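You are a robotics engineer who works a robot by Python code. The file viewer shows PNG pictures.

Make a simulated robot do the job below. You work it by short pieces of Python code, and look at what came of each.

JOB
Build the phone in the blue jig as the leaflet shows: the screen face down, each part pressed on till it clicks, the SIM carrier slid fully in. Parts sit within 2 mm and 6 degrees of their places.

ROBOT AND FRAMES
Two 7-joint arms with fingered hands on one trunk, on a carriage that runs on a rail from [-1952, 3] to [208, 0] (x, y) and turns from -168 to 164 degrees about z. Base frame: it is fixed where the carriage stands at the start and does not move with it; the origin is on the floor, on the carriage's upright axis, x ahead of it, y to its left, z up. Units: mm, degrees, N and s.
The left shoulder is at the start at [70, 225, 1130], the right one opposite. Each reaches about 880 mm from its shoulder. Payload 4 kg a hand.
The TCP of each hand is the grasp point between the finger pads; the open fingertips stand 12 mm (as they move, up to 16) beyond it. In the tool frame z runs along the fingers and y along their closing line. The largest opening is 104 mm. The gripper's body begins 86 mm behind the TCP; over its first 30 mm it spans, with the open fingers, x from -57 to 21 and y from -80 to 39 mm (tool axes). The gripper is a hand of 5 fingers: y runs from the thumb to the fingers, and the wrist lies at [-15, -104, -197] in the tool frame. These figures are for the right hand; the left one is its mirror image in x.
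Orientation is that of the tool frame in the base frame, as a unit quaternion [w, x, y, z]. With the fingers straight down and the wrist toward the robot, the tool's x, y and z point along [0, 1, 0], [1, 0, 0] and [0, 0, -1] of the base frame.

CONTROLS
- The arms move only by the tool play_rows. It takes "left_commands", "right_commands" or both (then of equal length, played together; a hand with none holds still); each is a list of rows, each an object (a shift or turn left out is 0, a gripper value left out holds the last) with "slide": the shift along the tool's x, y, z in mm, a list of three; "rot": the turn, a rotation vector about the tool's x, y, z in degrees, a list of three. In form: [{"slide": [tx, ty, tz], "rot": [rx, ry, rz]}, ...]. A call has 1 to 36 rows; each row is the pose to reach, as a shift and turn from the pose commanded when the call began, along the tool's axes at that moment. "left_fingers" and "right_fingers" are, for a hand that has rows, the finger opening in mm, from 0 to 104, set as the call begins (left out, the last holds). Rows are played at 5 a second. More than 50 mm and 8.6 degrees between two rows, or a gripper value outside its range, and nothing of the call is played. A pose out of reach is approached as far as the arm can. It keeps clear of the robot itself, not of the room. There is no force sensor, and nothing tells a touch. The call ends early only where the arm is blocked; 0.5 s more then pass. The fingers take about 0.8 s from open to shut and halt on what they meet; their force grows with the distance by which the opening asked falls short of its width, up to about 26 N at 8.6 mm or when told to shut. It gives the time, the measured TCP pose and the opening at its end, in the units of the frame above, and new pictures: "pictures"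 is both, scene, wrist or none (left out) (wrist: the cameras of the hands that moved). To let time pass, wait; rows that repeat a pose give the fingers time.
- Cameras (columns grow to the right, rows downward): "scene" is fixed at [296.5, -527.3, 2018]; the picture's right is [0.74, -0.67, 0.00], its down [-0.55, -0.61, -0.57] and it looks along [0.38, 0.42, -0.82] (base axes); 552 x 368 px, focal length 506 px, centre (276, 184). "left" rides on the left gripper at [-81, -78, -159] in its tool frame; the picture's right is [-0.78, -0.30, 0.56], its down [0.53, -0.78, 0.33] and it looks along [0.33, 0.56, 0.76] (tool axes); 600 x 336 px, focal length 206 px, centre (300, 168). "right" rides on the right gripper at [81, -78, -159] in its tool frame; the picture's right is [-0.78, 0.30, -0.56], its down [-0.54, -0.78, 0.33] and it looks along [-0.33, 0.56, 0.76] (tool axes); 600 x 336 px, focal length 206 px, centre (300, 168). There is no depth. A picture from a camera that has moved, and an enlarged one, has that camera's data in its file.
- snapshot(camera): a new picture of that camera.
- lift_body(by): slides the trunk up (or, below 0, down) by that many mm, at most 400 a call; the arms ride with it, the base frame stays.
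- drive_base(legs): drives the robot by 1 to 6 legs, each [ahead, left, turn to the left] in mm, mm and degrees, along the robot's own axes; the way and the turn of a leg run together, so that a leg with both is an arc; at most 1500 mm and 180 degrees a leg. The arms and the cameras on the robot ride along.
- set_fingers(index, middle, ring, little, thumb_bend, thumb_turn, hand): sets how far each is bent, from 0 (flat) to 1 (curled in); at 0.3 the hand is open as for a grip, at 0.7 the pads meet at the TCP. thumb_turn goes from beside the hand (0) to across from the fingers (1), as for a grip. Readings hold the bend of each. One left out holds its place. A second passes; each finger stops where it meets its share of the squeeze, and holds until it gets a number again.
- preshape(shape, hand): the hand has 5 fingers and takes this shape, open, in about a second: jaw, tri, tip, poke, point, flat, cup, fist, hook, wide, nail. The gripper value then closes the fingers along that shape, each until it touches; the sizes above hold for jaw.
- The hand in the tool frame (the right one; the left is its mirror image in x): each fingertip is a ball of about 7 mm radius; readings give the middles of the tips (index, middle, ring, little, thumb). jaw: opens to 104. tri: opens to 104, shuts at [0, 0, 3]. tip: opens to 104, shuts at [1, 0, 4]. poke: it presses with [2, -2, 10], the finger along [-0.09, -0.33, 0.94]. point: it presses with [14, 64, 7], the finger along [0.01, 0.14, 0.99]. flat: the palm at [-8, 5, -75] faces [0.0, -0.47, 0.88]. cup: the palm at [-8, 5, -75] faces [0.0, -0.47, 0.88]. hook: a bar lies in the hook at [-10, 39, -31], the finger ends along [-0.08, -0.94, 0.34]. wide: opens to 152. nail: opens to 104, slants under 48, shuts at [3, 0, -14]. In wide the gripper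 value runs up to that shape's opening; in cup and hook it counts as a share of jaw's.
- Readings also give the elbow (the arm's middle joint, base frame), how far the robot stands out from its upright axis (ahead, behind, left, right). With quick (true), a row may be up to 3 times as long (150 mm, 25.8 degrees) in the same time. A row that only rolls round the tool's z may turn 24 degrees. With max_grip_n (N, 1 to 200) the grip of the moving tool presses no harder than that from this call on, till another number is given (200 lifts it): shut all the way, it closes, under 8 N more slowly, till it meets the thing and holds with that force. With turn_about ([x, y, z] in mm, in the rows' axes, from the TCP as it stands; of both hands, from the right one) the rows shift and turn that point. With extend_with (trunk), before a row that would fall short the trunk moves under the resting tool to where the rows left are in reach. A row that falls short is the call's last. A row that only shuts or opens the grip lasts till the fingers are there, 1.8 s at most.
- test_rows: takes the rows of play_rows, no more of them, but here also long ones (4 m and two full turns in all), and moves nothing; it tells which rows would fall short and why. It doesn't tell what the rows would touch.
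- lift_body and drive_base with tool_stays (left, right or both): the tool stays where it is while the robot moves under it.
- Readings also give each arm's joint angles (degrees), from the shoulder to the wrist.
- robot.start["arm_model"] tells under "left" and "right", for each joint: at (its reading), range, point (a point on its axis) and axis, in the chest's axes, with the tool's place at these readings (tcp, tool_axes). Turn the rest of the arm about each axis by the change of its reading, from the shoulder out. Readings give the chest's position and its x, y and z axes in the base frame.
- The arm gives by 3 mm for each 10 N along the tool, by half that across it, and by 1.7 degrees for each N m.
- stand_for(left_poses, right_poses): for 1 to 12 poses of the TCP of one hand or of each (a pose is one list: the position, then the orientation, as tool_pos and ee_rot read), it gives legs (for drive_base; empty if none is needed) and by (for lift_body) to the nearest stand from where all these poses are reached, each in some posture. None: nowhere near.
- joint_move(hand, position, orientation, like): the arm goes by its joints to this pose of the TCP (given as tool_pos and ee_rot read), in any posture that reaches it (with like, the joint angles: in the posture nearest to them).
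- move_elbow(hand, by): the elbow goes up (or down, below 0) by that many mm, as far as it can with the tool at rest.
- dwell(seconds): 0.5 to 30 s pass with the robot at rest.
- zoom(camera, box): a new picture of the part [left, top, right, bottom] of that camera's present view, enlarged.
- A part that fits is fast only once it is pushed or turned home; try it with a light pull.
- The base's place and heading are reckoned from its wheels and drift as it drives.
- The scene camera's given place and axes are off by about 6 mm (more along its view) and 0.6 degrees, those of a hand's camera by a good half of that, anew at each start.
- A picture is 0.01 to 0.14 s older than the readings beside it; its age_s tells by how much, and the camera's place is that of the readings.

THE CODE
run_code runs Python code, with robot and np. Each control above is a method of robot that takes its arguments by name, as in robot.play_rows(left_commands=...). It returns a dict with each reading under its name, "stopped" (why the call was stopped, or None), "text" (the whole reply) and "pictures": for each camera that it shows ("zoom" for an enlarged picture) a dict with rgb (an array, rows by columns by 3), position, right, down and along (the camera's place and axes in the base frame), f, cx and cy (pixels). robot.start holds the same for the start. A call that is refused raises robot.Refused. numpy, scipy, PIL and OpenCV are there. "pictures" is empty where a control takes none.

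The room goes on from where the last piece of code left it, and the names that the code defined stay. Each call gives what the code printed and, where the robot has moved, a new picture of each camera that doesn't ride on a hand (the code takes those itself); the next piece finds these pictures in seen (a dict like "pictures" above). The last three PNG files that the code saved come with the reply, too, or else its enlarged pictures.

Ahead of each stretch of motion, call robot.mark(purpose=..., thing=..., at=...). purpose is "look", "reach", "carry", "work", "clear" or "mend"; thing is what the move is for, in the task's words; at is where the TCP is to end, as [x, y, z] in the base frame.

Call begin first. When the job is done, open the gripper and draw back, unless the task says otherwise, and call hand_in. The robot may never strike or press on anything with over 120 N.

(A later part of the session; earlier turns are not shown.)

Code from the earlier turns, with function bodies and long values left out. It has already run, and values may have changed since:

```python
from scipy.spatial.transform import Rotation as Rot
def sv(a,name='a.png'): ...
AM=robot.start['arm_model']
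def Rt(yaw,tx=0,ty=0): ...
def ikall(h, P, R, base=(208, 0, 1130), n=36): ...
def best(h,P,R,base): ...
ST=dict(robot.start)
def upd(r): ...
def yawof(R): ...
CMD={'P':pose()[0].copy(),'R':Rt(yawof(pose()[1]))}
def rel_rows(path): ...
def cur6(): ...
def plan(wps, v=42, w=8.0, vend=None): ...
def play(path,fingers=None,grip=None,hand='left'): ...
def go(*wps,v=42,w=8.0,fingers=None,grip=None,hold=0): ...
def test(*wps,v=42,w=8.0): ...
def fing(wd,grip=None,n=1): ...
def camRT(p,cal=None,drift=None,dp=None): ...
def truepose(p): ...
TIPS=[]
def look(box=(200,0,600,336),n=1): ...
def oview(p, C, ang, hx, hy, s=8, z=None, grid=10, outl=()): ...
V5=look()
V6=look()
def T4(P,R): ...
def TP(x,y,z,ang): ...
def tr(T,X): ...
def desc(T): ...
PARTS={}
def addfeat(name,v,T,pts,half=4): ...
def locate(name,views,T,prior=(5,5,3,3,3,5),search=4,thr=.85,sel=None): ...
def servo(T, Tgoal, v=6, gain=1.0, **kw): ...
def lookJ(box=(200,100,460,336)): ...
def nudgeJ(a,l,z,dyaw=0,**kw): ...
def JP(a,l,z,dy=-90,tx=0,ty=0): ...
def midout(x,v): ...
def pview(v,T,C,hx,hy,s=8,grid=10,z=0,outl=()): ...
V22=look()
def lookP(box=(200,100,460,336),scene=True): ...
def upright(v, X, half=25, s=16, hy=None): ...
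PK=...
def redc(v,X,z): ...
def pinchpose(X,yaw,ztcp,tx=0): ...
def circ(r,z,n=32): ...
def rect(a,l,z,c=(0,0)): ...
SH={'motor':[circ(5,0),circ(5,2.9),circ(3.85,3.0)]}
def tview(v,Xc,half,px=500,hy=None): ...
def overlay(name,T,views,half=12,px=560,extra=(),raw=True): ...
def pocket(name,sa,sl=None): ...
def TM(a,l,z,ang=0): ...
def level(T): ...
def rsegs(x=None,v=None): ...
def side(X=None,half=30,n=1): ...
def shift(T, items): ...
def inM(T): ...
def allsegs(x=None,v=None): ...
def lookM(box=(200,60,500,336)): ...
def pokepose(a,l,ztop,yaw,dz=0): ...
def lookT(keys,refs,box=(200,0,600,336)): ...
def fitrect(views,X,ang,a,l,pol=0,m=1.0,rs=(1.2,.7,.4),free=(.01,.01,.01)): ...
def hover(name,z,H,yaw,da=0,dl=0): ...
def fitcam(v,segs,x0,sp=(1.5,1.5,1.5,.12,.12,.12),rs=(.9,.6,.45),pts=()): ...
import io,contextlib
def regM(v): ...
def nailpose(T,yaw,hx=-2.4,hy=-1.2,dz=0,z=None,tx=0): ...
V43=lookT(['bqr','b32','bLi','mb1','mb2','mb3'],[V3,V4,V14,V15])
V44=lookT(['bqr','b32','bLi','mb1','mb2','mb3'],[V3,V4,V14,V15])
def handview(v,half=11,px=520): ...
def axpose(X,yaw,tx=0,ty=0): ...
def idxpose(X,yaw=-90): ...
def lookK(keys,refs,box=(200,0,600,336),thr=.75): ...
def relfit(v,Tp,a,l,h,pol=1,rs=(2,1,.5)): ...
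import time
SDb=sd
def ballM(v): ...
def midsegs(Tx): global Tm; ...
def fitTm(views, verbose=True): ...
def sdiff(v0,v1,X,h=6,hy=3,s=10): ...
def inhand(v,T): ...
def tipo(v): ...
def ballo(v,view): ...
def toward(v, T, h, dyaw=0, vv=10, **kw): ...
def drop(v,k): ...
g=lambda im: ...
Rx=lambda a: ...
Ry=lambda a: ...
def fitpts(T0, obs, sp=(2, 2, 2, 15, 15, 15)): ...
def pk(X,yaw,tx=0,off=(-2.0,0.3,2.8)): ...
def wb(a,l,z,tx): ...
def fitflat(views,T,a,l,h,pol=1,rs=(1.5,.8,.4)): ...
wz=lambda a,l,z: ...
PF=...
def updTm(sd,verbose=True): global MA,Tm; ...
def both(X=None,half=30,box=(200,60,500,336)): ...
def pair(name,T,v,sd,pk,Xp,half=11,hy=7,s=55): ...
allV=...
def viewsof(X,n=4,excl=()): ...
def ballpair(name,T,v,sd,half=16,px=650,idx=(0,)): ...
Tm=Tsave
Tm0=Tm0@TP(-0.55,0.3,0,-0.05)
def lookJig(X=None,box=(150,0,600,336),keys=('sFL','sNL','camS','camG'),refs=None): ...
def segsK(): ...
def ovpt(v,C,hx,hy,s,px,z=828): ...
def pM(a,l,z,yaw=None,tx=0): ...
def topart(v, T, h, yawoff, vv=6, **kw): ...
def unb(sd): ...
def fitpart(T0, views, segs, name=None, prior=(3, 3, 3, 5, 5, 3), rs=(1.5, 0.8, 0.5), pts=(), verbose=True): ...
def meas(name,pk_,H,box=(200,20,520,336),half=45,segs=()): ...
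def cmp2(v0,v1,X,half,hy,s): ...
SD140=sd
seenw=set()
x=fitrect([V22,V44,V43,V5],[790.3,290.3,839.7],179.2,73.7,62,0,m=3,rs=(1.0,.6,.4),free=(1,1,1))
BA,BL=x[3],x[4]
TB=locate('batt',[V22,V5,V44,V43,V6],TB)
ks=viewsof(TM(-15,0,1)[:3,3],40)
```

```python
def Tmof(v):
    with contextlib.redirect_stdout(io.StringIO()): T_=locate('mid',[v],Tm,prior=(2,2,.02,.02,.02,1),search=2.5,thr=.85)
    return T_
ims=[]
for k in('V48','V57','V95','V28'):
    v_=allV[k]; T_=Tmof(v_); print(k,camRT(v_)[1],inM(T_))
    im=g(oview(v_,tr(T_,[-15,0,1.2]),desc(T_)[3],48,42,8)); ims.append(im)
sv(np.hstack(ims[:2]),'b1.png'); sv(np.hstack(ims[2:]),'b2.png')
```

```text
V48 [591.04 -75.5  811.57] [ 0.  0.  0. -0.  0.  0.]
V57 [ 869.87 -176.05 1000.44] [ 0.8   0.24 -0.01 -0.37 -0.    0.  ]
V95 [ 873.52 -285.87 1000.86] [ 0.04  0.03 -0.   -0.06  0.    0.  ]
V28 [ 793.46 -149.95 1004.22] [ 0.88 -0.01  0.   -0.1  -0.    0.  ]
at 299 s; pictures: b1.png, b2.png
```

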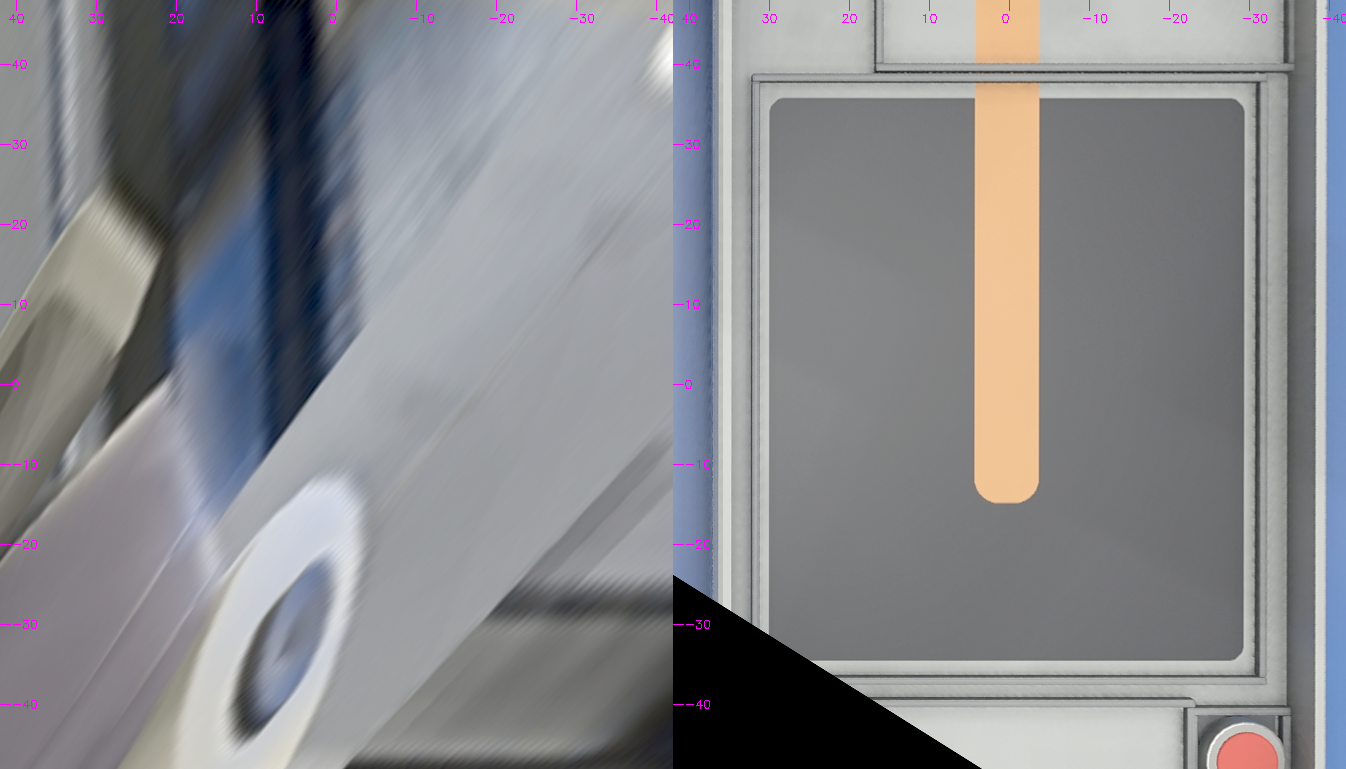

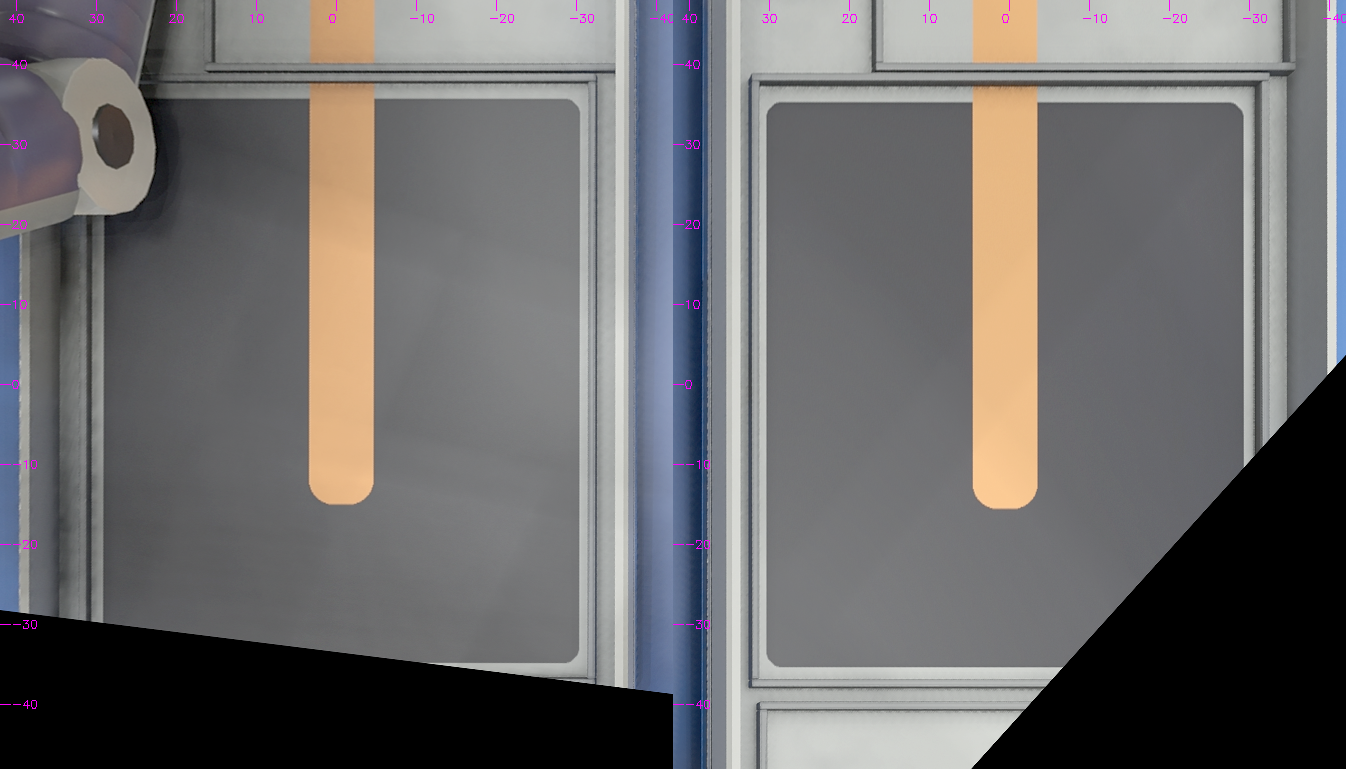

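```python
PK['batt']=(-14.42,0.0)
robot.mark(purpose='reach',thing='battery',at=[790.7,290.4,833])
upd(robot.preshape(shape='nail',hand='left'))
go([905,-150,905,22],[830,150,905,70],[790.7,290.4,858,89.4],v=45,fingers=56,grip=10)
time.sleep(1); v=look((150,0,600,336)); V141=v; print(v['w'],v['tips'],ST['left_joint angles'])
T=locate('batt',[v],TB); print(inhand(v,T)[:3,3])
sv(g(overlay('batt',T,[v],60,1000,raw=False)))
```

```text
t 303.1 at [787.4 292.4 857.1] err [-3.3  2.  -0.9] rot err [ 0.    0.23 -0.2 ] w 55.7
55.7 [[  0.1  35.1  -7.6]
 [  9.1  -3.4 -47.3]
 [ 24.5  -6.8 -55.2]
 [ 35.7  -8.4 -61.2]
 [  0.2 -35.6  -8.7]] [80.0, 96.2, -95.9, 113.3, 62.8, -105.1, 143.1]
batt n [16] rms 0.02 mm [789.87 291.1  839.48 179.3   -0.08  -0.04] sd [0.1  0.1  0.23 0.27 0.23 0.13]
[-2.56 -1.27 17.61]
at 303 s; pictures: scene, a.png
```

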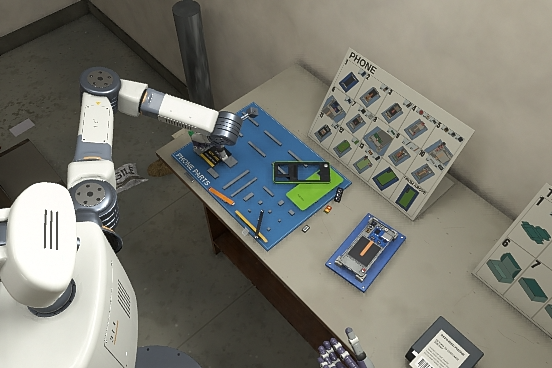

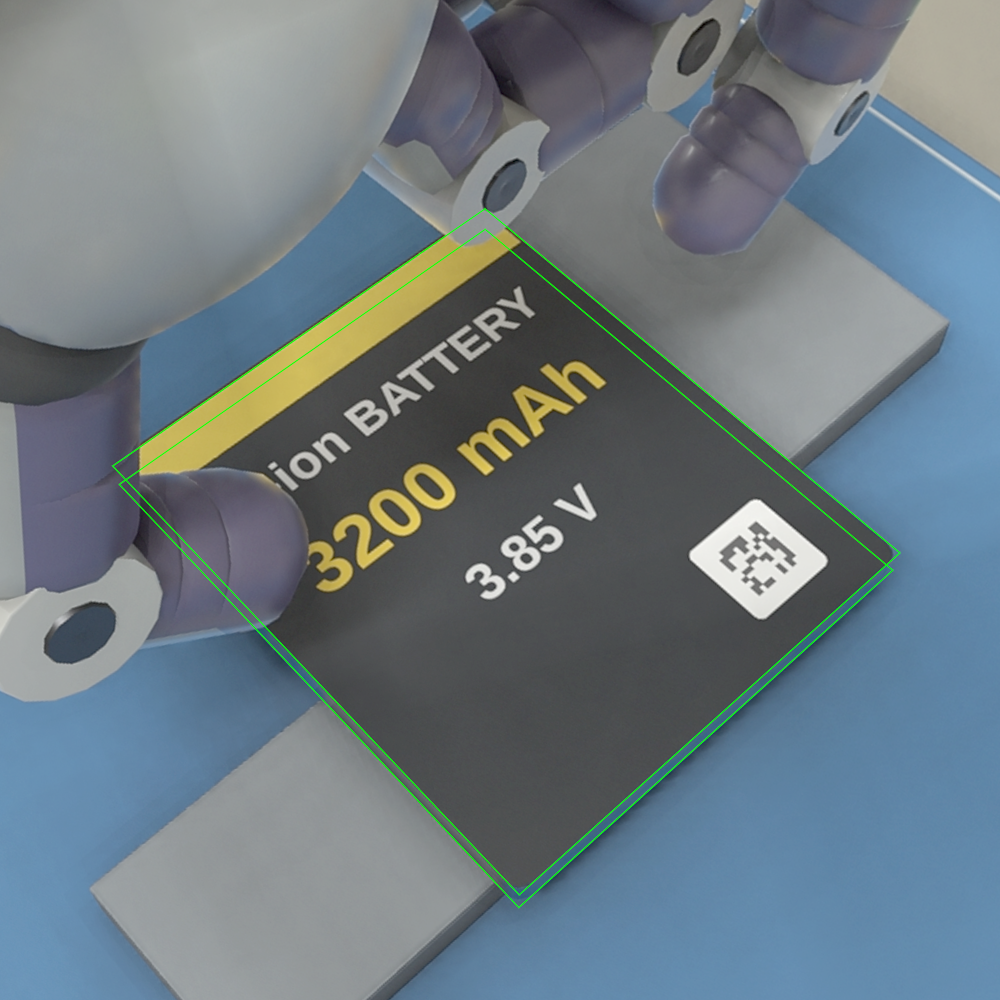

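```python
for j,a_ in enumerate(robot.start['arm_model']['left']['joints'] if 'joints' in robot.start['arm_model']['left'] else []): print(j,a_['range'])
print(ST["left joints allow a turn about the tool's z of"])
test([790.7,290.4,870,130],[790.7,290.4,870,179.4],[790.7,290.4,841,179.4])
print('--')
test([790.7,290.4,870,0],[790.7,290.4,870,-84])
Xj=TM(-14.4,0,12)[:3,3]; print(Xj)
for yaw in(-171.6,-150,-120,-81.6): print(yaw,best('left',Xj,Rt(yaw),(198,-36.2,1130)))
```

```text
[110.0, -40.0]
left hand would fall short: row 12, 13 (row 12: joint 5, 7 at its end (1 is at the shoulder); short by 3.0 mm and 2.0 degrees; another posture of the arm reaches the last pose; with extend_with the robot looks for a place from which the rows are in reach)
left fingertips at the last pose, as now bent (base frame): [[755.0, 291.0, 849.0], [794.0, 282.0, 888.0], [797.0, 266.0, 896.0], [798.0, 255.0, 902.0], [826.0, 291.0, 850.0]]
--
every row is in reach
left fingertips at the last pose, as now bent (base frame): [[794.0, 256.0, 878.0], [799.0, 296.0, 917.0], [814.0, 301.0, 925.0], [825.0, 303.0, 931.0], [786.0, 327.0, 879.0]]
[ 871.9  -229.11  861.41]
-171.6 (700, None)
-150 (673, None)
-120 (624, 40, array([ 80.,  30., -82.,  46., 118., -75., -75.]), array([ 721.,   89., 1082.]))
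-81.6 (556, 62, array([ 79.,  42., -85.,  72.,  95., -51., -20.]), array([ 724.,  160., 1084.]))
at 303 s; pictures: scene
```

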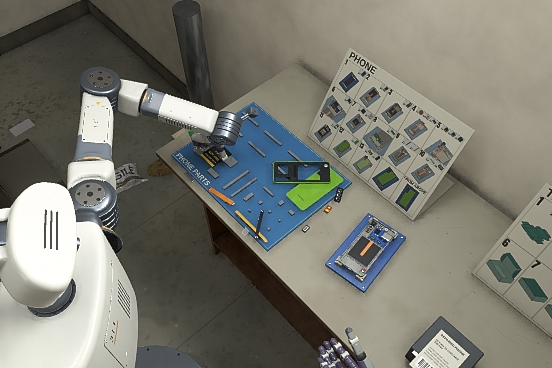

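```python
print(AM['left']['range'] if 'range' in AM['left'] else AM['left'].keys())
for yaw in(130,150,165,179.4):
    d,s=ikall('left',np.array([790.7,290.4,841.]),Rt(yaw),(198,-36.2,1130))
    print(yaw,d)
    for x_ in sorted(s,key=lambda x:x[1][2]):
        if x_[1][5]<0: print('   ',round(x_[0]),x_[1].round(),x_[2].round())
```

```text
[[-66.0, 170.0], [-23.0, 147.0], [-147.0, 147.0], [2.0, 144.0], [-164.0, 164.0], [-115.0, 115.0], [-172.0, 172.0]]
130 471.97547581005034
    4 [-44. 143. -27.  96. 138. -59. 154.] [ 672.  196. 1308.]
    11 [-40. 136. -22.  96. 129. -65. 160.] [ 666.  235. 1301.]
    7 [-36. 129. -18.  96. 121. -71. 165.] [ 658.  273. 1288.]
    4 [-33. 122. -14.  96. 113. -78. 168.] [ 650.  307. 1269.]
    1 [-30. 115. -10.  96. 107. -85. 171.] [ 641.  337. 1244.]
    0 [  44.    5.   58.   96.  -81. -115.   73.] [611.  38. 894.]
    8 [  50.    2.   65.   96.  -88. -107.   72.] [620.   7. 919.]
    15 [  57.   -1.   72.   96.  -94. -100.   72.] [629. -18. 949.]
    21 [  64.   -2.   79.   96. -101.  -92.   73.] [638. -37. 983.]
    20 [  71.   -3.   86.   96. -107.  -85.   75.] [ 647.  -50. 1021.]
    20 [  78.   -3.   94.   96. -114.  -77.   78.] [ 656.  -57. 1059.]
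    21 [  85.   -2.  101.   96. -121.  -71.   82.] [ 664.  -56. 1099.]
    22 [  92.   -1.  108.   96. -130.  -64.   87.] [ 671.  -49. 1138.]
    25 [  99.    2.  115.   96. -139.  -59.   93.] [ 676.  -34. 1175.]
    14 [ 105.    5.  121.   96. -150.  -55.  100.] [ 680.  -14. 1210.]
    3 [ 111.    9.  128.   96. -161.  -51.  109.] [ 683.   12. 1241.]
    3 [127.  25. 144.  96. 160. -52. 138.] [ 681.  116. 1300.]
150 502.1360409545705
    2 [-50. 145. -31.  88. 160. -65. 153.] [ 685.  174. 1292.]
    8 [-46. 139. -26.  88. 150. -68. 161.] [ 679.  211. 1292.]
    5 [-42. 133. -22.  88. 141. -72. 167.] [ 671.  247. 1285.]
    5 [  59.    5.   73.   88.  -96. -110.   90.] [652.   8. 961.]
    12 [  66.    4.   80.   88. -102. -103.   91.] [661. -10. 993.]
    19 [  72.    3.   87.   88. -109.  -96.   93.] [ 669.  -21. 1028.]
    25 [  79.    3.   94.   88. -116.  -90.   96.] [ 677.  -26. 1064.]
    27 [  86.    4.  101.   88. -123.  -83.  100.] [ 684.  -25. 1101.]
    28 [  92.    5.  108.   88. -131.  -78.  104.] [ 689.  -17. 1137.]
    25 [  99.    8.  115.   88. -139.  -73.  109.] [ 693.   -3. 1171.]
    16 [ 105.   11.  121.   88. -148.  -68.  115.] [ 696.   16. 1203.]
    6 [ 110.   15.  127.   88. -158.  -65.  122.] [ 697.   41. 1231.]
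165 520.1903958138547
    7 [ 113.   87. -131.   83.  104. -108. -163.] [ 617.  392. 1132.]
    5 [-47. 136. -27.  83. 158. -73. 167.] [ 681.  224. 1281.]
    0 [ -34.  112.   -6.   83.  125.  -90. -172.] [ 644.  345. 1222.]
    4 [ -33.  105.    0.   83.  118.  -96. -168.] [ 634.  366. 1195.]
    6 [ -36.   99.   11.   83.  111. -102. -166.] [ 625.  382. 1164.]
    4 [  66.    8.   81.   83. -101. -111.  104.] [675.  13. 999.]
    11 [  73.    7.   88.   83. -108. -104.  106.] [ 683.    3. 1032.]
    17 [  79.    8.   95.   83. -115.  -98.  109.] [ 690.   -2. 1067.]
    23 [  86.    8.  101.   83. -122.  -92.  112.] [ 697.    0. 1102.]
    28 [  92.   10.  108.   83. -129.  -87.  116.] [ 701.    8. 1136.]
    27 [  98.   12.  115.   83. -137.  -82.  121.] [ 704.   21. 1168.]
    19 [ 104.   15.  121.   83. -145.  -77.  126.] [ 706.   40. 1199.]
    10 [ 110.   19.  127.   83. -154.  -74.  132.] [ 705.   64. 1225.]
    1 [ 115.   23.  133.   83. -163.  -71.  139.] [ 703.   91. 1247.]
179.4 533.0200015175908
    8 [ 111.   88. -128.   80.  110. -107. -154.] [ 612.  396. 1129.]
    2 [   6.   85.  -15.   80.  103. -113. -152.] [ 606.  399. 1095.]
    4 [ -36.  116.  -13.   80.  139.  -85. -168.] [ 650.  328. 1238.]
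    8 [ -33.  110.   -8.   80.  132.  -90. -164.] [ 640.  352. 1216.]
    12 [ -31.  104.   -2.   80.  124.  -95. -160.] [ 630.  372. 1190.]
    14 [ -33.   98.    8.   80.  117. -101. -156.] [ 621.  386. 1160.]
    4 [  73.   12.   89.   80. -105. -111.  118.] [ 694.   25. 1035.]
    10 [  80.   12.   95.   80. -112. -105.  120.] [ 701.   21. 1069.]
    16 [  86.   13.  102.   80. -119.  -99.  123.] [ 706.   23. 1102.]
    21 [  92.   14.  108.   80. -126.  -94.  127.] [ 710.   31. 1135.]
    26 [  98.   17.  114.   80. -133.  -89.  131.] [ 712.   44. 1166.]
    23 [ 104.   19.  120.   80. -141.  -84.  136.] [ 713.   63. 1195.]
    15 [ 109.   23.  126.   80. -149.  -80.  141.] [ 711.   85. 1220.]
    6 [ 115.   27.  132.   80. -158.  -78.  147.] [ 708.  112. 1242.]
at 303 s; pictures: none, as the robot has not moved
```

```python
rows=[{'slide':[0,0,-15],'rot':[0,0,a_]} for a_ in(45,90,135,180,225,270)]+[{'slide':[0,0,18],'rot':[0,0,270]}]
print(robot.test_rows(left_commands=rows)['text'])
rows+=[{'slide':[0,0,18],'rot':[0,0,280]}]
print(robot.test_rows(left_commands=rows)['text'])
for s_,w_,t_ in TIPS:
    if s_=='tri': print(w_,t_.tolist())
```

```text
every row is in reach
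left fingertips at the last pose, as now bent (base frame): [[755.0, 291.0, 848.0], [794.0, 282.0, 887.0], [797.0, 266.0, 895.0], [798.0, 255.0, 901.0], [826.0, 291.0, 849.0]]
every row is in reach
left fingertips at the last pose, as now bent (base frame): [[756.0, 297.0, 848.0], [792.0, 281.0, 887.0], [792.0, 265.0, 895.0], [791.0, 254.0, 901.0], [825.0, 284.0, 849.0]]
86.6 [[-7.9, 48.9, 4.3], [9.1, 48.9, 4.3], [-0.2, -50.7, 3.0]]
74.0 [[-9.7, 43.7, 4.3], [9.4, 44.8, 3.7], [-0.1, -43.8, 2.9]]
35.1 [[-7.7, 25.3, 4.0], [8.1, 25.9, 4.6], [0.5, -24.1, 3.1]]
35.1 [[-7.7, 25.3, 4.0], [8.1, 25.9, 4.6], [0.5, -24.1, 3.1]]
88.6 [[-8.2, 51.1, 4.2], [7.2, 51.1, 4.0], [0.1, -52.0, 2.8]]
88.1 [[-8.2, 51.1, 4.2], [9.0, 48.8, 4.0], [0.1, -52.0, 2.8]]
72.6 [[-8.9, 39.5, 4.1], [8.9, 39.0, 2.4], [0.7, -45.7, 2.6]]
70.2 [[-8.5, 39.1, 3.5], [8.9, 38.8, 4.2], [0.7, -45.7, 2.6]]
0.6 [[-9.3, 4.4, 5.0], [8.5, 5.3, 3.6], [0.1, -12.5, 2.6]]
84.8 [[-8.4, 50.0, 4.2], [9.2, 49.8, 3.0], [0.2, -50.4, 3.0]]
68.9 [[-9.4, 40.9, 4.3], [9.1, 39.8, 3.9], [0.4, -44.0, 2.4]]
67.8 [[-7.8, 40.7, 4.7], [9.1, 39.8, 3.9], [0.4, -44.0, 2.4]]
87.0 [[-8.9, 50.7, 4.2], [9.1, 51.6, 3.6], [0.3, -51.9, 3.6]]
87.0 [[-8.9, 50.7, 4.2], [9.1, 51.6, 3.6], [0.3, -51.9, 3.6]]
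68.1 [[-8.7, 44.5, 3.2], [8.9, 44.7, 3.0], [-0.7, -40.9, 3.0]]
69.0 [[-8.5, 43.8, 4.0], [8.9, 44.7, 3.0], [0.7, -40.7, 3.1]]
69.1 [[-8.5, 43.8, 4.0], [8.9, 44.7, 3.0], [0.7, -40.7, 3.1]]
69.1 [[-8.5, 43.8, 4.0], [8.9, 44.7, 3.0], [0.7, -40.7, 3.1]]
69.1 [[-8.5, 43.8, 4.0], [8.9, 44.7, 3.0], [-0.2, -41.2, 3.6]]
44.0 [[-7.8, 29.1, 3.6], [9.1, 29.5, 3.4], [0.3, -30.4, 3.1]]
85.9 [[-8.8, 50.0, 4.4], [9.6, 49.5, 4.0], [0.3, -51.1, 3.4]]
68.7 [[-8.5, 43.9, 3.6], [9.7, 42.8, 3.3], [0.1, -42.1, 3.1]]
68.7 [[-8.5, 43.9, 3.6], [8.2, 42.9, 4.1], [0.1, -42.1, 3.1]]
68.5 [[-8.5, 43.9, 3.6], [8.2, 42.9, 4.1], [0.1, -42.1, 3.1]]
27.2 [[-8.3, 21.8, 4.4], [8.4, 22.1, 4.3], [-0.1, -23.7, 2.7]]
29.5 [[-8.5, 18.3, 2.7], [8.9, 16.1, 3.1], [-1.1, -18.0, 2.8]]
30.7 [[-9.4, 22.2, 4.2], [8.9, 22.6, 2.6], [-0.3, -23.7, 3.4]]
at 303 s; pictures: scene
```

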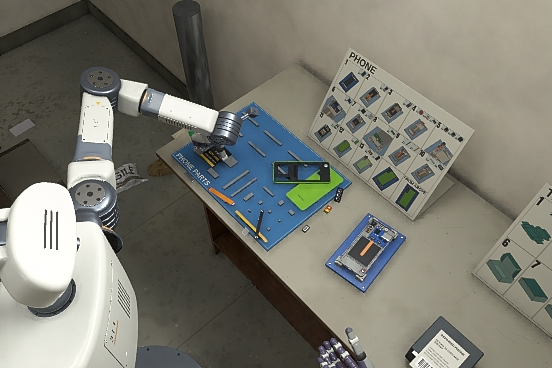

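```python
robot.mark(purpose='reach',thing='battery',at=[790.7,290.4,842])
upd(robot.preshape(shape='tri',hand='left'))
go([790.7,290.4,868,20],[790.7,290.4,868,-110],[790.7,290.4,858,-180.6],v=45,w=8.4,fingers=86,grip=6)
time.sleep(1); v=look((150,0,600,336)); V142=v; print(v['w'],v['tips'],ST['left_joint angles'])
T=locate('batt',[v],TB); print(inhand(v,T)[:3,3])
sv(g(overlay('batt',T,[v],60,1000,raw=False)))
```

```text
t 311.8 at [790.  289.9 857.1] err [-0.7 -0.5 -0.9] rot err [-0.24 -0.08  0.11] w 87.9
87.9 [[ -8.4  49.6   4.1]
 [  8.9  50.3   4.4]
 [ 24.5  -6.8 -55.2]
 [ 37.3  -7.9 -61.7]
 [ -0.1 -50.    3.1]] [83.9, 88.7, -98.1, 79.9, 109.1, -109.1, -152.8]
batt n [17] rms 0.01 mm [789.74 289.27 839.04 179.2    0.21   0.02] sd [0.15 0.15 0.35 0.21 0.27 0.07]
[ 0.56  0.28 18.06]
at 312 s; pictures: scene, a.png
```

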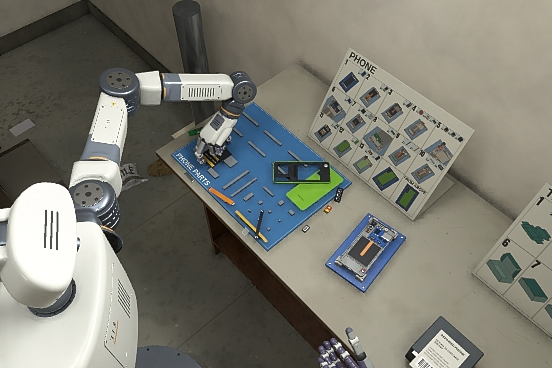

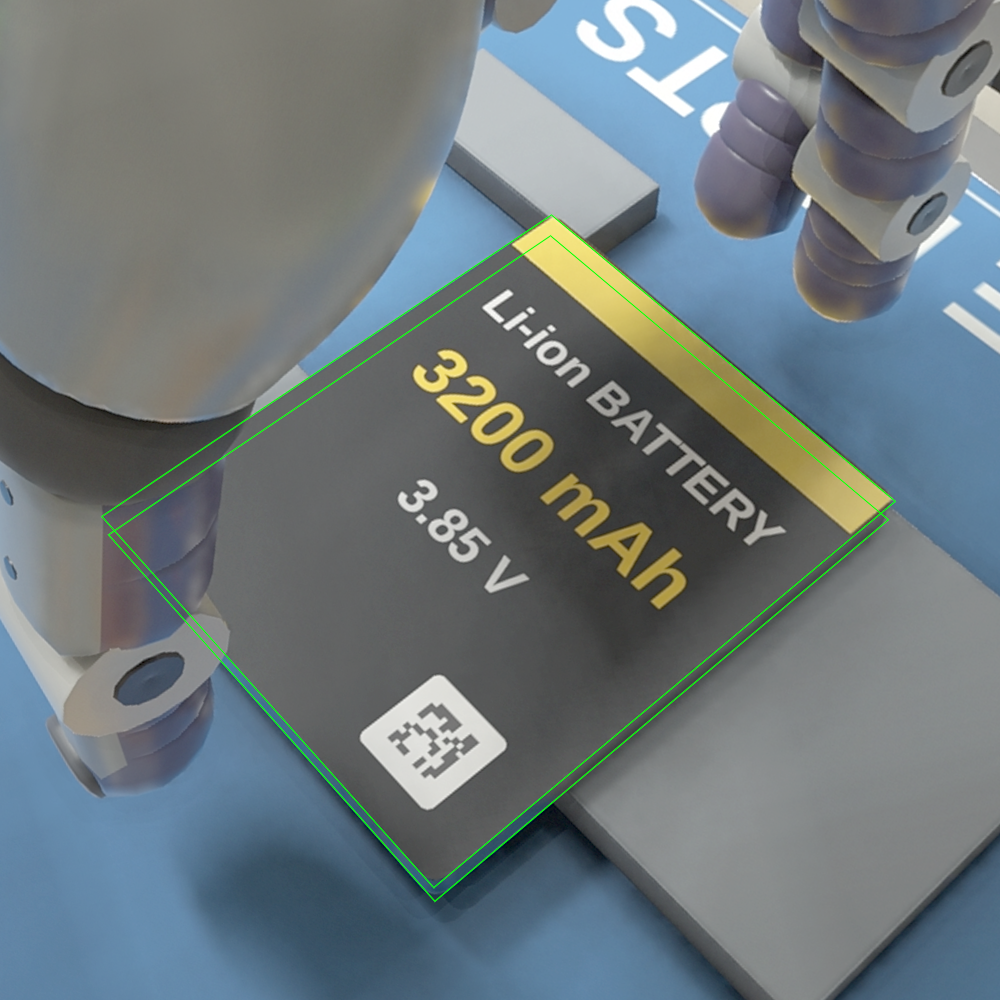

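```python
toward(v,T,(0.2,0.2,1.8),vv=7)
time.sleep(1); v=look((200,20,520,336)); V143=v
T=locate('batt',[v],T); h=inhand(v,T)[:3,3]; print(h)
if abs(h[2]-1.6)<1.2 and np.hypot(h[0],h[1])<2.5:
    fing(0,6); time.sleep(1); v=look((200,20,520,336)); V144=v; T=locate('batt',[v],T); print(inhand(v,T)[:3,3])
sv(g(overlay('batt',T,[v],60,1000,raw=False)))
```

```text
move [ -0.06  -0.42 -16.26]
t 312.9 at [788.8 290.7 841.7] err [-1.84  0.72 -0.04] rot err [-0.16  0.    0.2 ] w 87.9
batt n [17] rms 0.01 mm [789.53 290.57 839.77 179.37   0.08  -0.03] sd [0.14 0.15 0.31 0.2  0.25 0.07]
[ 0.12 -0.74  1.93]
w 77.4 [[-7.3, 38.9, 4.3], [9.0, 41.7, 4.4], [24.5, -6.8, -55.2], [37.3, -7.9, -61.7], [0.1, -49.0, 3.6]] [-1.74  0.62  0.06]
batt n [17] rms 0.01 mm [793.07 290.55 840.01 179.45  -0.02  -0.07] sd [0.13 0.15 0.31 0.2  0.26 0.08]
[ 0.02 -4.17  1.79]
at 314 s; pictures: scene, a.png
```

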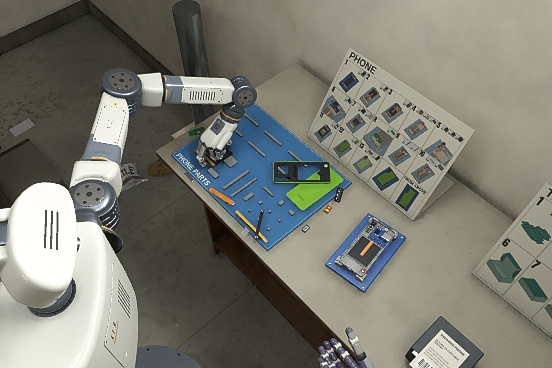

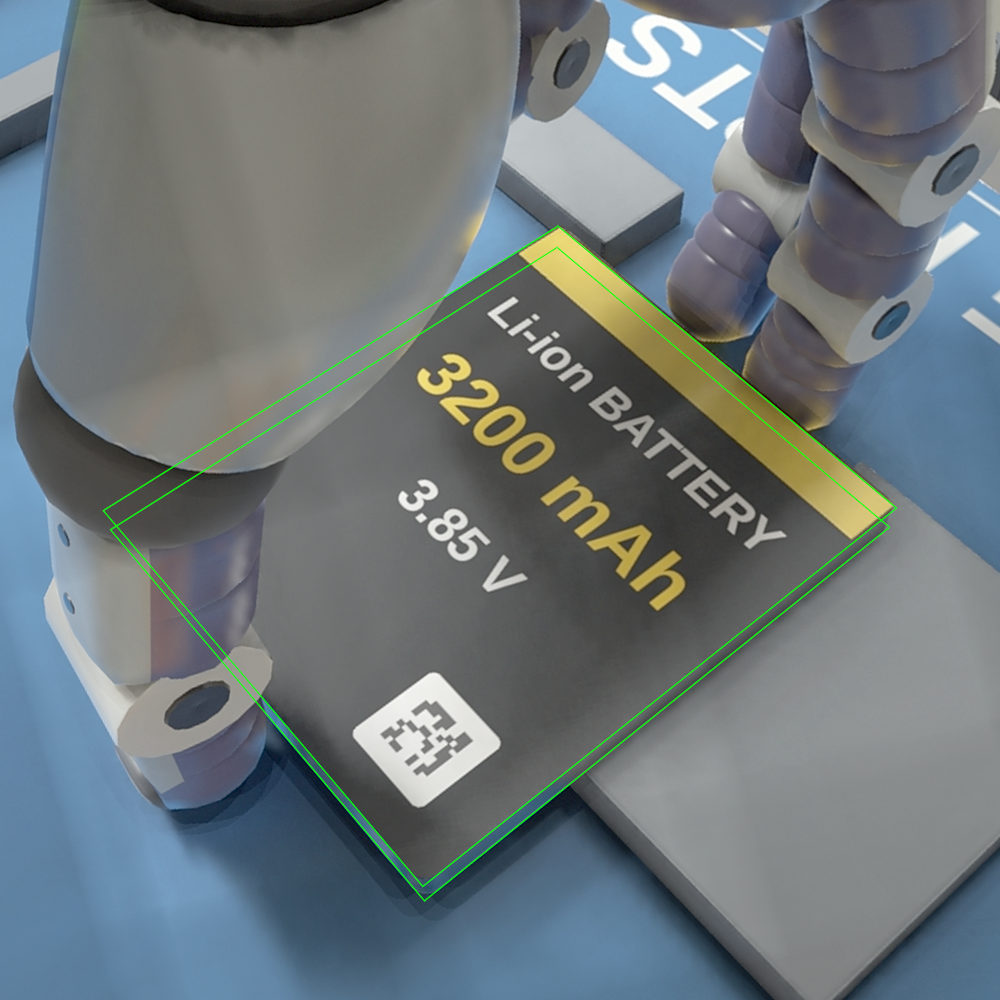

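```python
robot.mark(purpose='carry',thing='battery',at=[float(x) for x in TM(-14.4,0,13)[:3,3]])
c=cur6(); c1=c.copy(); c1[2]+=0.3; c2=c.copy(); c2[2]+=14
play([(CMD['P'],CMD['R'])]*2,None,7)
go(list(c2),v=5)
time.sleep(1); v=look((200,20,520,336)); V145=v; print(v['w'],v['tips'][[0,1,4]])
H0=inhand(V144,T); T=locate('batt',[v],T4(*truepose(v))@H0); H=inhand(v,T); print(H[:3,3],H0[:3,3])
sv(g(overlay('batt',T,[v],60,1000,raw=False)))
```

```text
t 316.5 at [789.7 290.1 856.2] err [-0.94  0.12  0.46] rot err [-0.24 -0.08  0.2 ] w 74.2
74.2 [[ -8.8  38.3   4. ]
 [  8.6  39.4   4.7]
 [  0.6 -47.4   3.7]]
batt n [17] rms 0.02 mm [793.94 290.18 854.32 178.73  -0.03   0.94] sd [0.14 0.15 0.31 0.21 0.27 0.08]
[-0.12 -4.24  1.88] [ 0.02 -4.17  1.79]
at 317 s; pictures: scene, a.png
```

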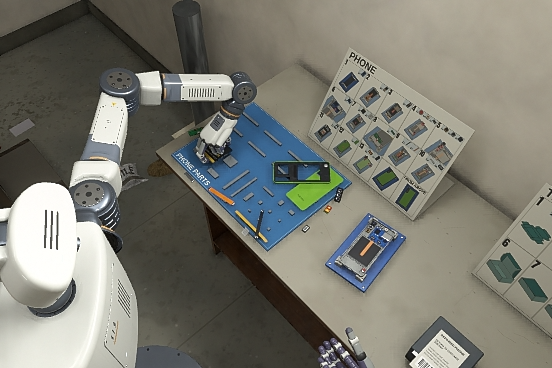

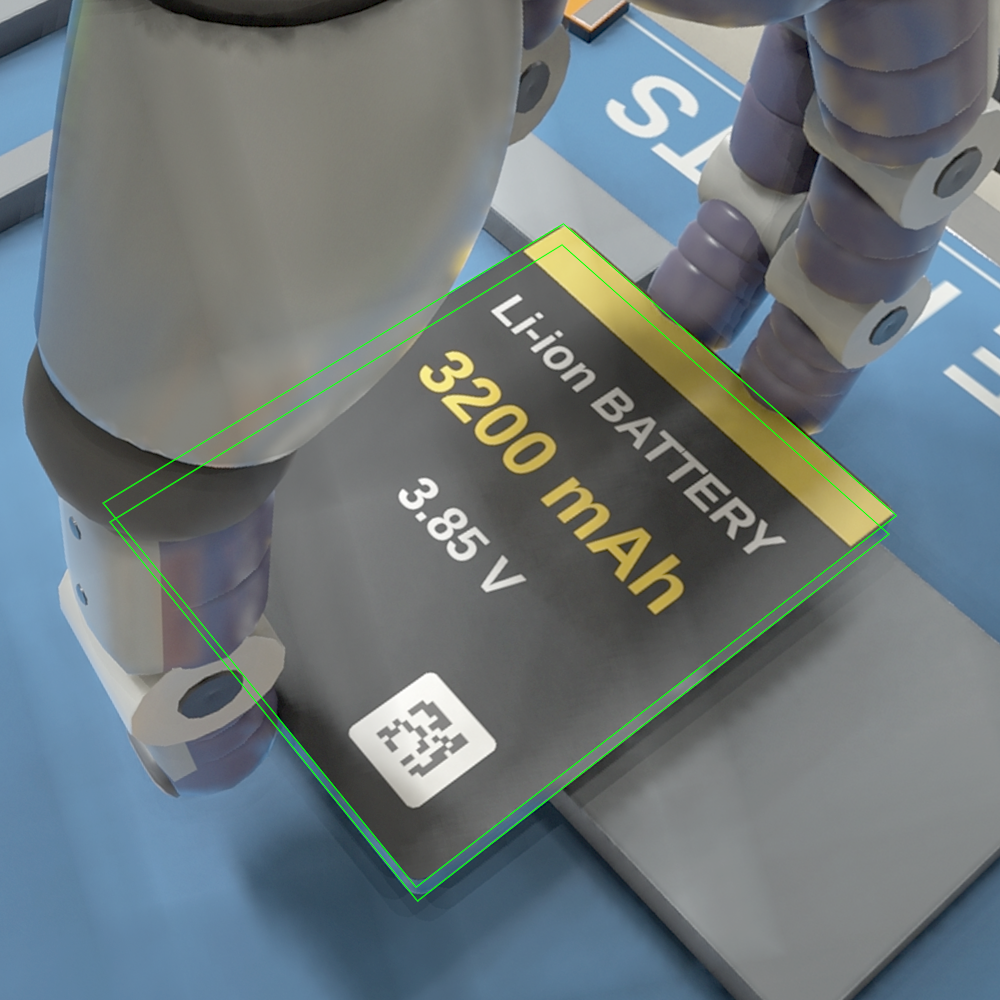

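```python
Tg=TM(*PK['batt'],17); Th=Tg@np.linalg.inv(H)
R_=Th[:3,:3]; yaw_=yawof(R_); rv=np.degrees(Rot.from_matrix(Rt(yaw_).T@R_).as_rotvec()); print(Th[:3,3],yaw_,rv)
goal=list(Th[:3,3]+[0.8,-0.9,0])+[yaw_,rv[0],rv[1]]
print(np.degrees(Rot.from_matrix(Rt(*goal[3:]).T@R_).as_rotvec()))
wps=[[795,270,882,-170],[830,30,888,-80],[goal[0]-4,goal[1]+25,884,yaw_-8,rv[0],rv[1]],goal]
path=plan(wps,30,8); print(len(path))
print(robot.test_rows(left_commands=rel_rows(path[:20]))['text'])
```

```text
[ 876.06 -228.28  868.27] 9.30484620756557 [ 0.25 -0.74 -0.  ]
[-0. -0. -0.]
68
left hand would fall short: row 5, 6, 7, 8, 9, 10, 11, 12, 13, 14, 15, 16, 17, 18, 19, 20 (row 5: joint 7 at its end (1 is at the shoulder); short by 1.0 mm and 7.0 degrees; another posture of the arm reaches the last pose; with extend_with the robot looks for a place from which the rows are in reach)
left fingertips at the last pose, as now bent (base frame): [[828.0, 298.0, 858.0], [822.0, 315.0, 858.0], [776.0, 311.0, 927.0], [770.0, 321.0, 932.0], [747.0, 270.0, 858.0]]
at 317 s; pictures: scene
```

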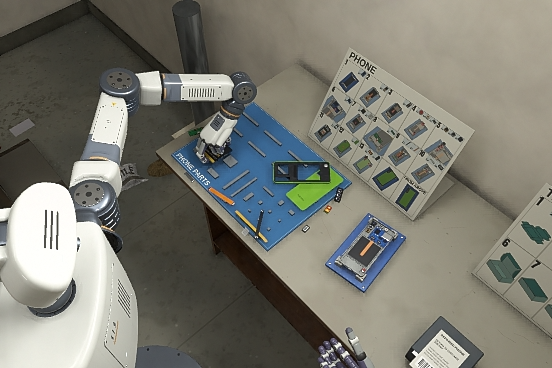

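```python
print(cur6())
wps=[[795,270,882,190],[830,30,888,280],[goal[0]-4,goal[1]+25,884,360+yaw_-8,rv[0],rv[1]],goal[:3]+[360+yaw_]+goal[4:]]
path=plan(wps,30,8); print(len(path))
t_=robot.test_rows(left_commands=rel_rows(path[:21]))['text']; print(t_)
if t_.startswith('every') and len(path)<32:
    go(*wps,v=30,w=8)
    print(ST['left_joint angles'])
    v,su,T=meas('batt','batt',H,half=60); V146=v
    sv(pair('batt',T,v,su,pocket('batt',74.3,62.7),TM(*PK['batt'],8)[:3,3],58,28,12))
```

```text
[790.64 289.98 855.74 179.4    0.     0.  ]
25
every row is in reach
left fingertips at the last pose, as now bent (base frame): [[896.0, -167.0, 882.0], [902.0, -150.0, 882.0], [867.0, -121.0, 951.0], [869.0, -109.0, 956.0], [817.0, -132.0, 882.0]]
t 323.2 at [ 874.9 -227.   869.7] err [-1.96  2.18  1.43] rot err [ 0.26  0.16 -0.06] w 72.2
[88.8, 30.0, -100.5, 78.8, 54.2, -83.2, 100.3]
side reg 7 [-0.78 -0.2  -0.04 -0.08  0.11 -0.11]
updTm: too few
regM pts 5 inl 87 dp [ 0.32  0.44 -0.85  0.01 -0.02 -0.03] true [ 875.22 -226.56  868.85] -cmd [-1.64  2.62  0.58]
batt [-15.22   1.9   16.87   0.01   0.54  -0.33] w 72.2
at 323 s; pictures: scene, a.png
```

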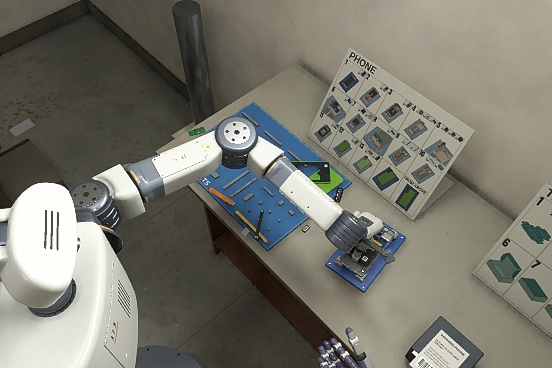

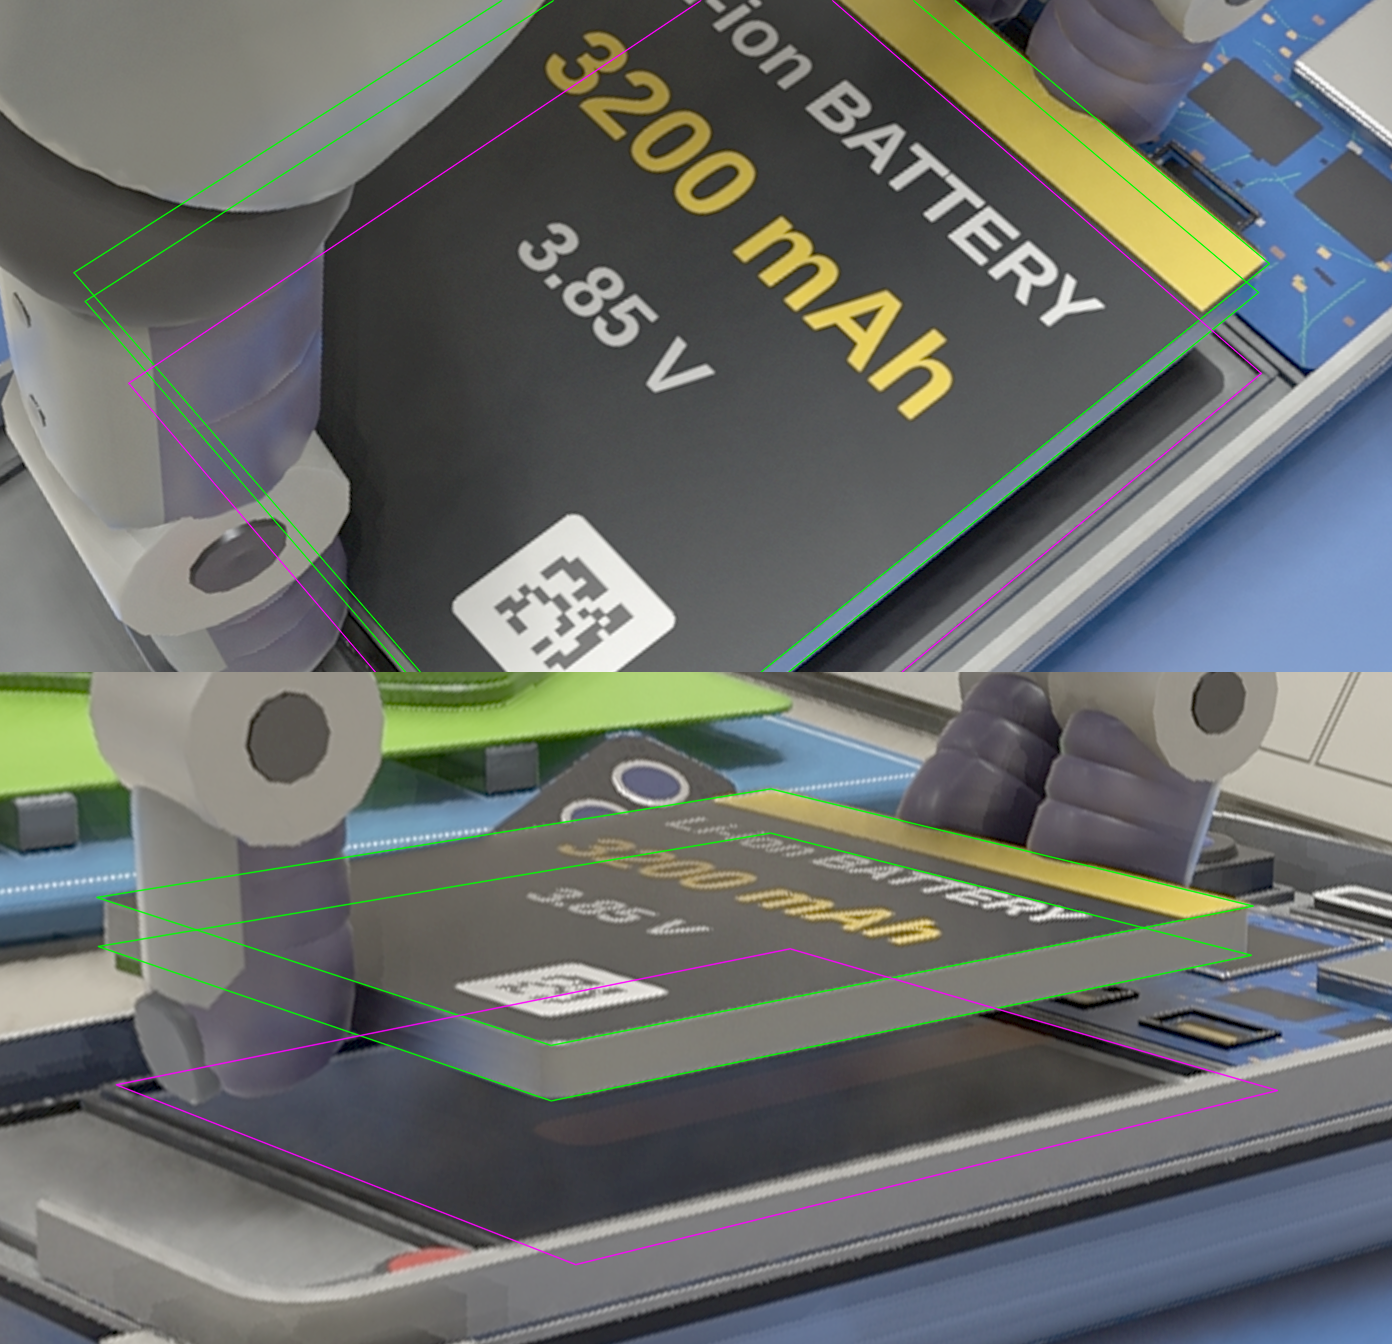

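```python
SDb_old,Tm0_old=SDb,Tm0
SDb=SD140; Tm0=Tm.copy()
PF+= [(74.4,-10.2,3.9),(31.3,-15,1.7),(48.5,-12,3),(66.5,-35,3),(65,-37,4),(69,25.7,6),(54,25.7,5),(75,5.7,2.5),(-81,-7,5),(-80,-33,4)]
updTm(su)
H=inhand(v,T); print(H[:3,3],v['tips'][[0,1,4]])
servo(T,TM(PK['batt'][0]-0.1,PK['batt'][1]+0.35,12.6),v=4)
v,su,T=meas('batt','batt',H,half=60); V147=v
sv(pair('batt',T,v,su,pocket('batt',74.3,62.7),TM(*PK['batt'],8)[:3,3],58,28,12))
```

```text
phone shift [-0.65 -0.87  0.14] n 11 rms 0.07
[-0.06 -4.44  2.6 ] [[ -9.1  37.2   4.2]
 [  8.5  37.9   4.3]
 [ -0.1 -47.3   4.2]]
t 324.4 at [ 876.9 -229.7  864.2] err [-0.34  1.91  0.16] rot err [-0.16 -0.25 -0.19] w 72.2
side reg 7 [-0.79 -0.22  0.06 -0.1   0.11 -0.11]
phone shift [-0.06 -0.06  0.05] n 9 rms 0.04
regM pts 2 inl 72 dp [-0.28  0.01 -0.35  0.04  0.11 -0.  ] true [ 876.62 -229.69  863.85] -cmd [-0.62  1.92 -0.19]
batt [-14.2   -1.39  11.92  -0.    -0.15  -0.41] w 72.2
at 324 s; pictures: scene, a.png
```

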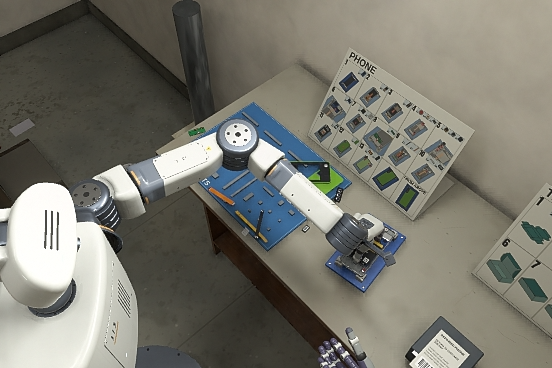

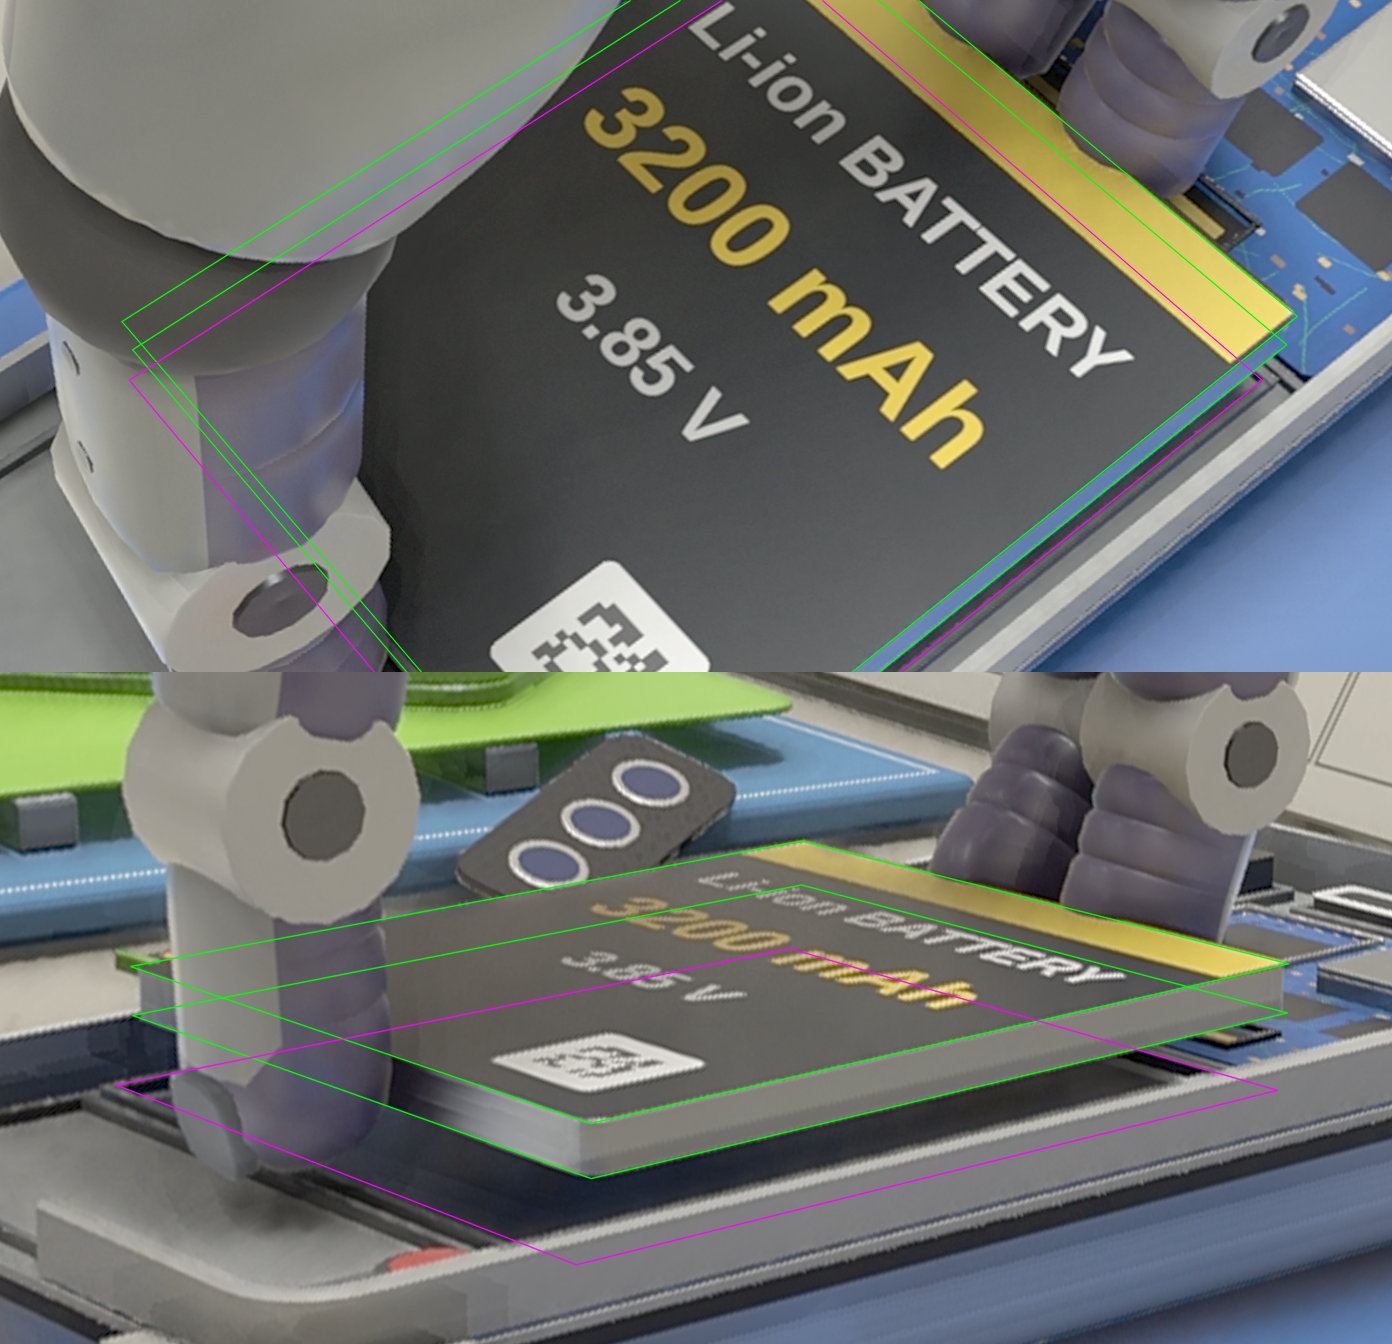

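```python
nudgeJ(-0.2,1.25,-0.5,v=4)
v,su,T=meas('batt','batt',H,half=60); V148=v
sv(pair('batt',T,v,su,pocket('batt',74.3,62.7),TM(*PK['batt'],8)[:3,3],58,28,12))
```

```text
t 324.9 at [ 874.2 -228.8  863.9] err [-2.67  1.6   0.36] rot err [-0.16 -0.25 -0.19] w 72.2
side reg 7 [-0.82 -0.23  0.02 -0.09  0.11 -0.12]
phone shift [-0.04 -0.06  0.04] n 10 rms 0.06
regM pts 2 inl 73 dp [ 1.96 -0.79 -0.34  0.02  0.08 -0.03] true [ 876.16 -229.59  863.56] -cmd [-0.71  0.81  0.01]
batt [-14.67  -1.11  11.47  -0.02  -0.19  -0.44] w 72.2
at 325 s; pictures: scene, a.png
```

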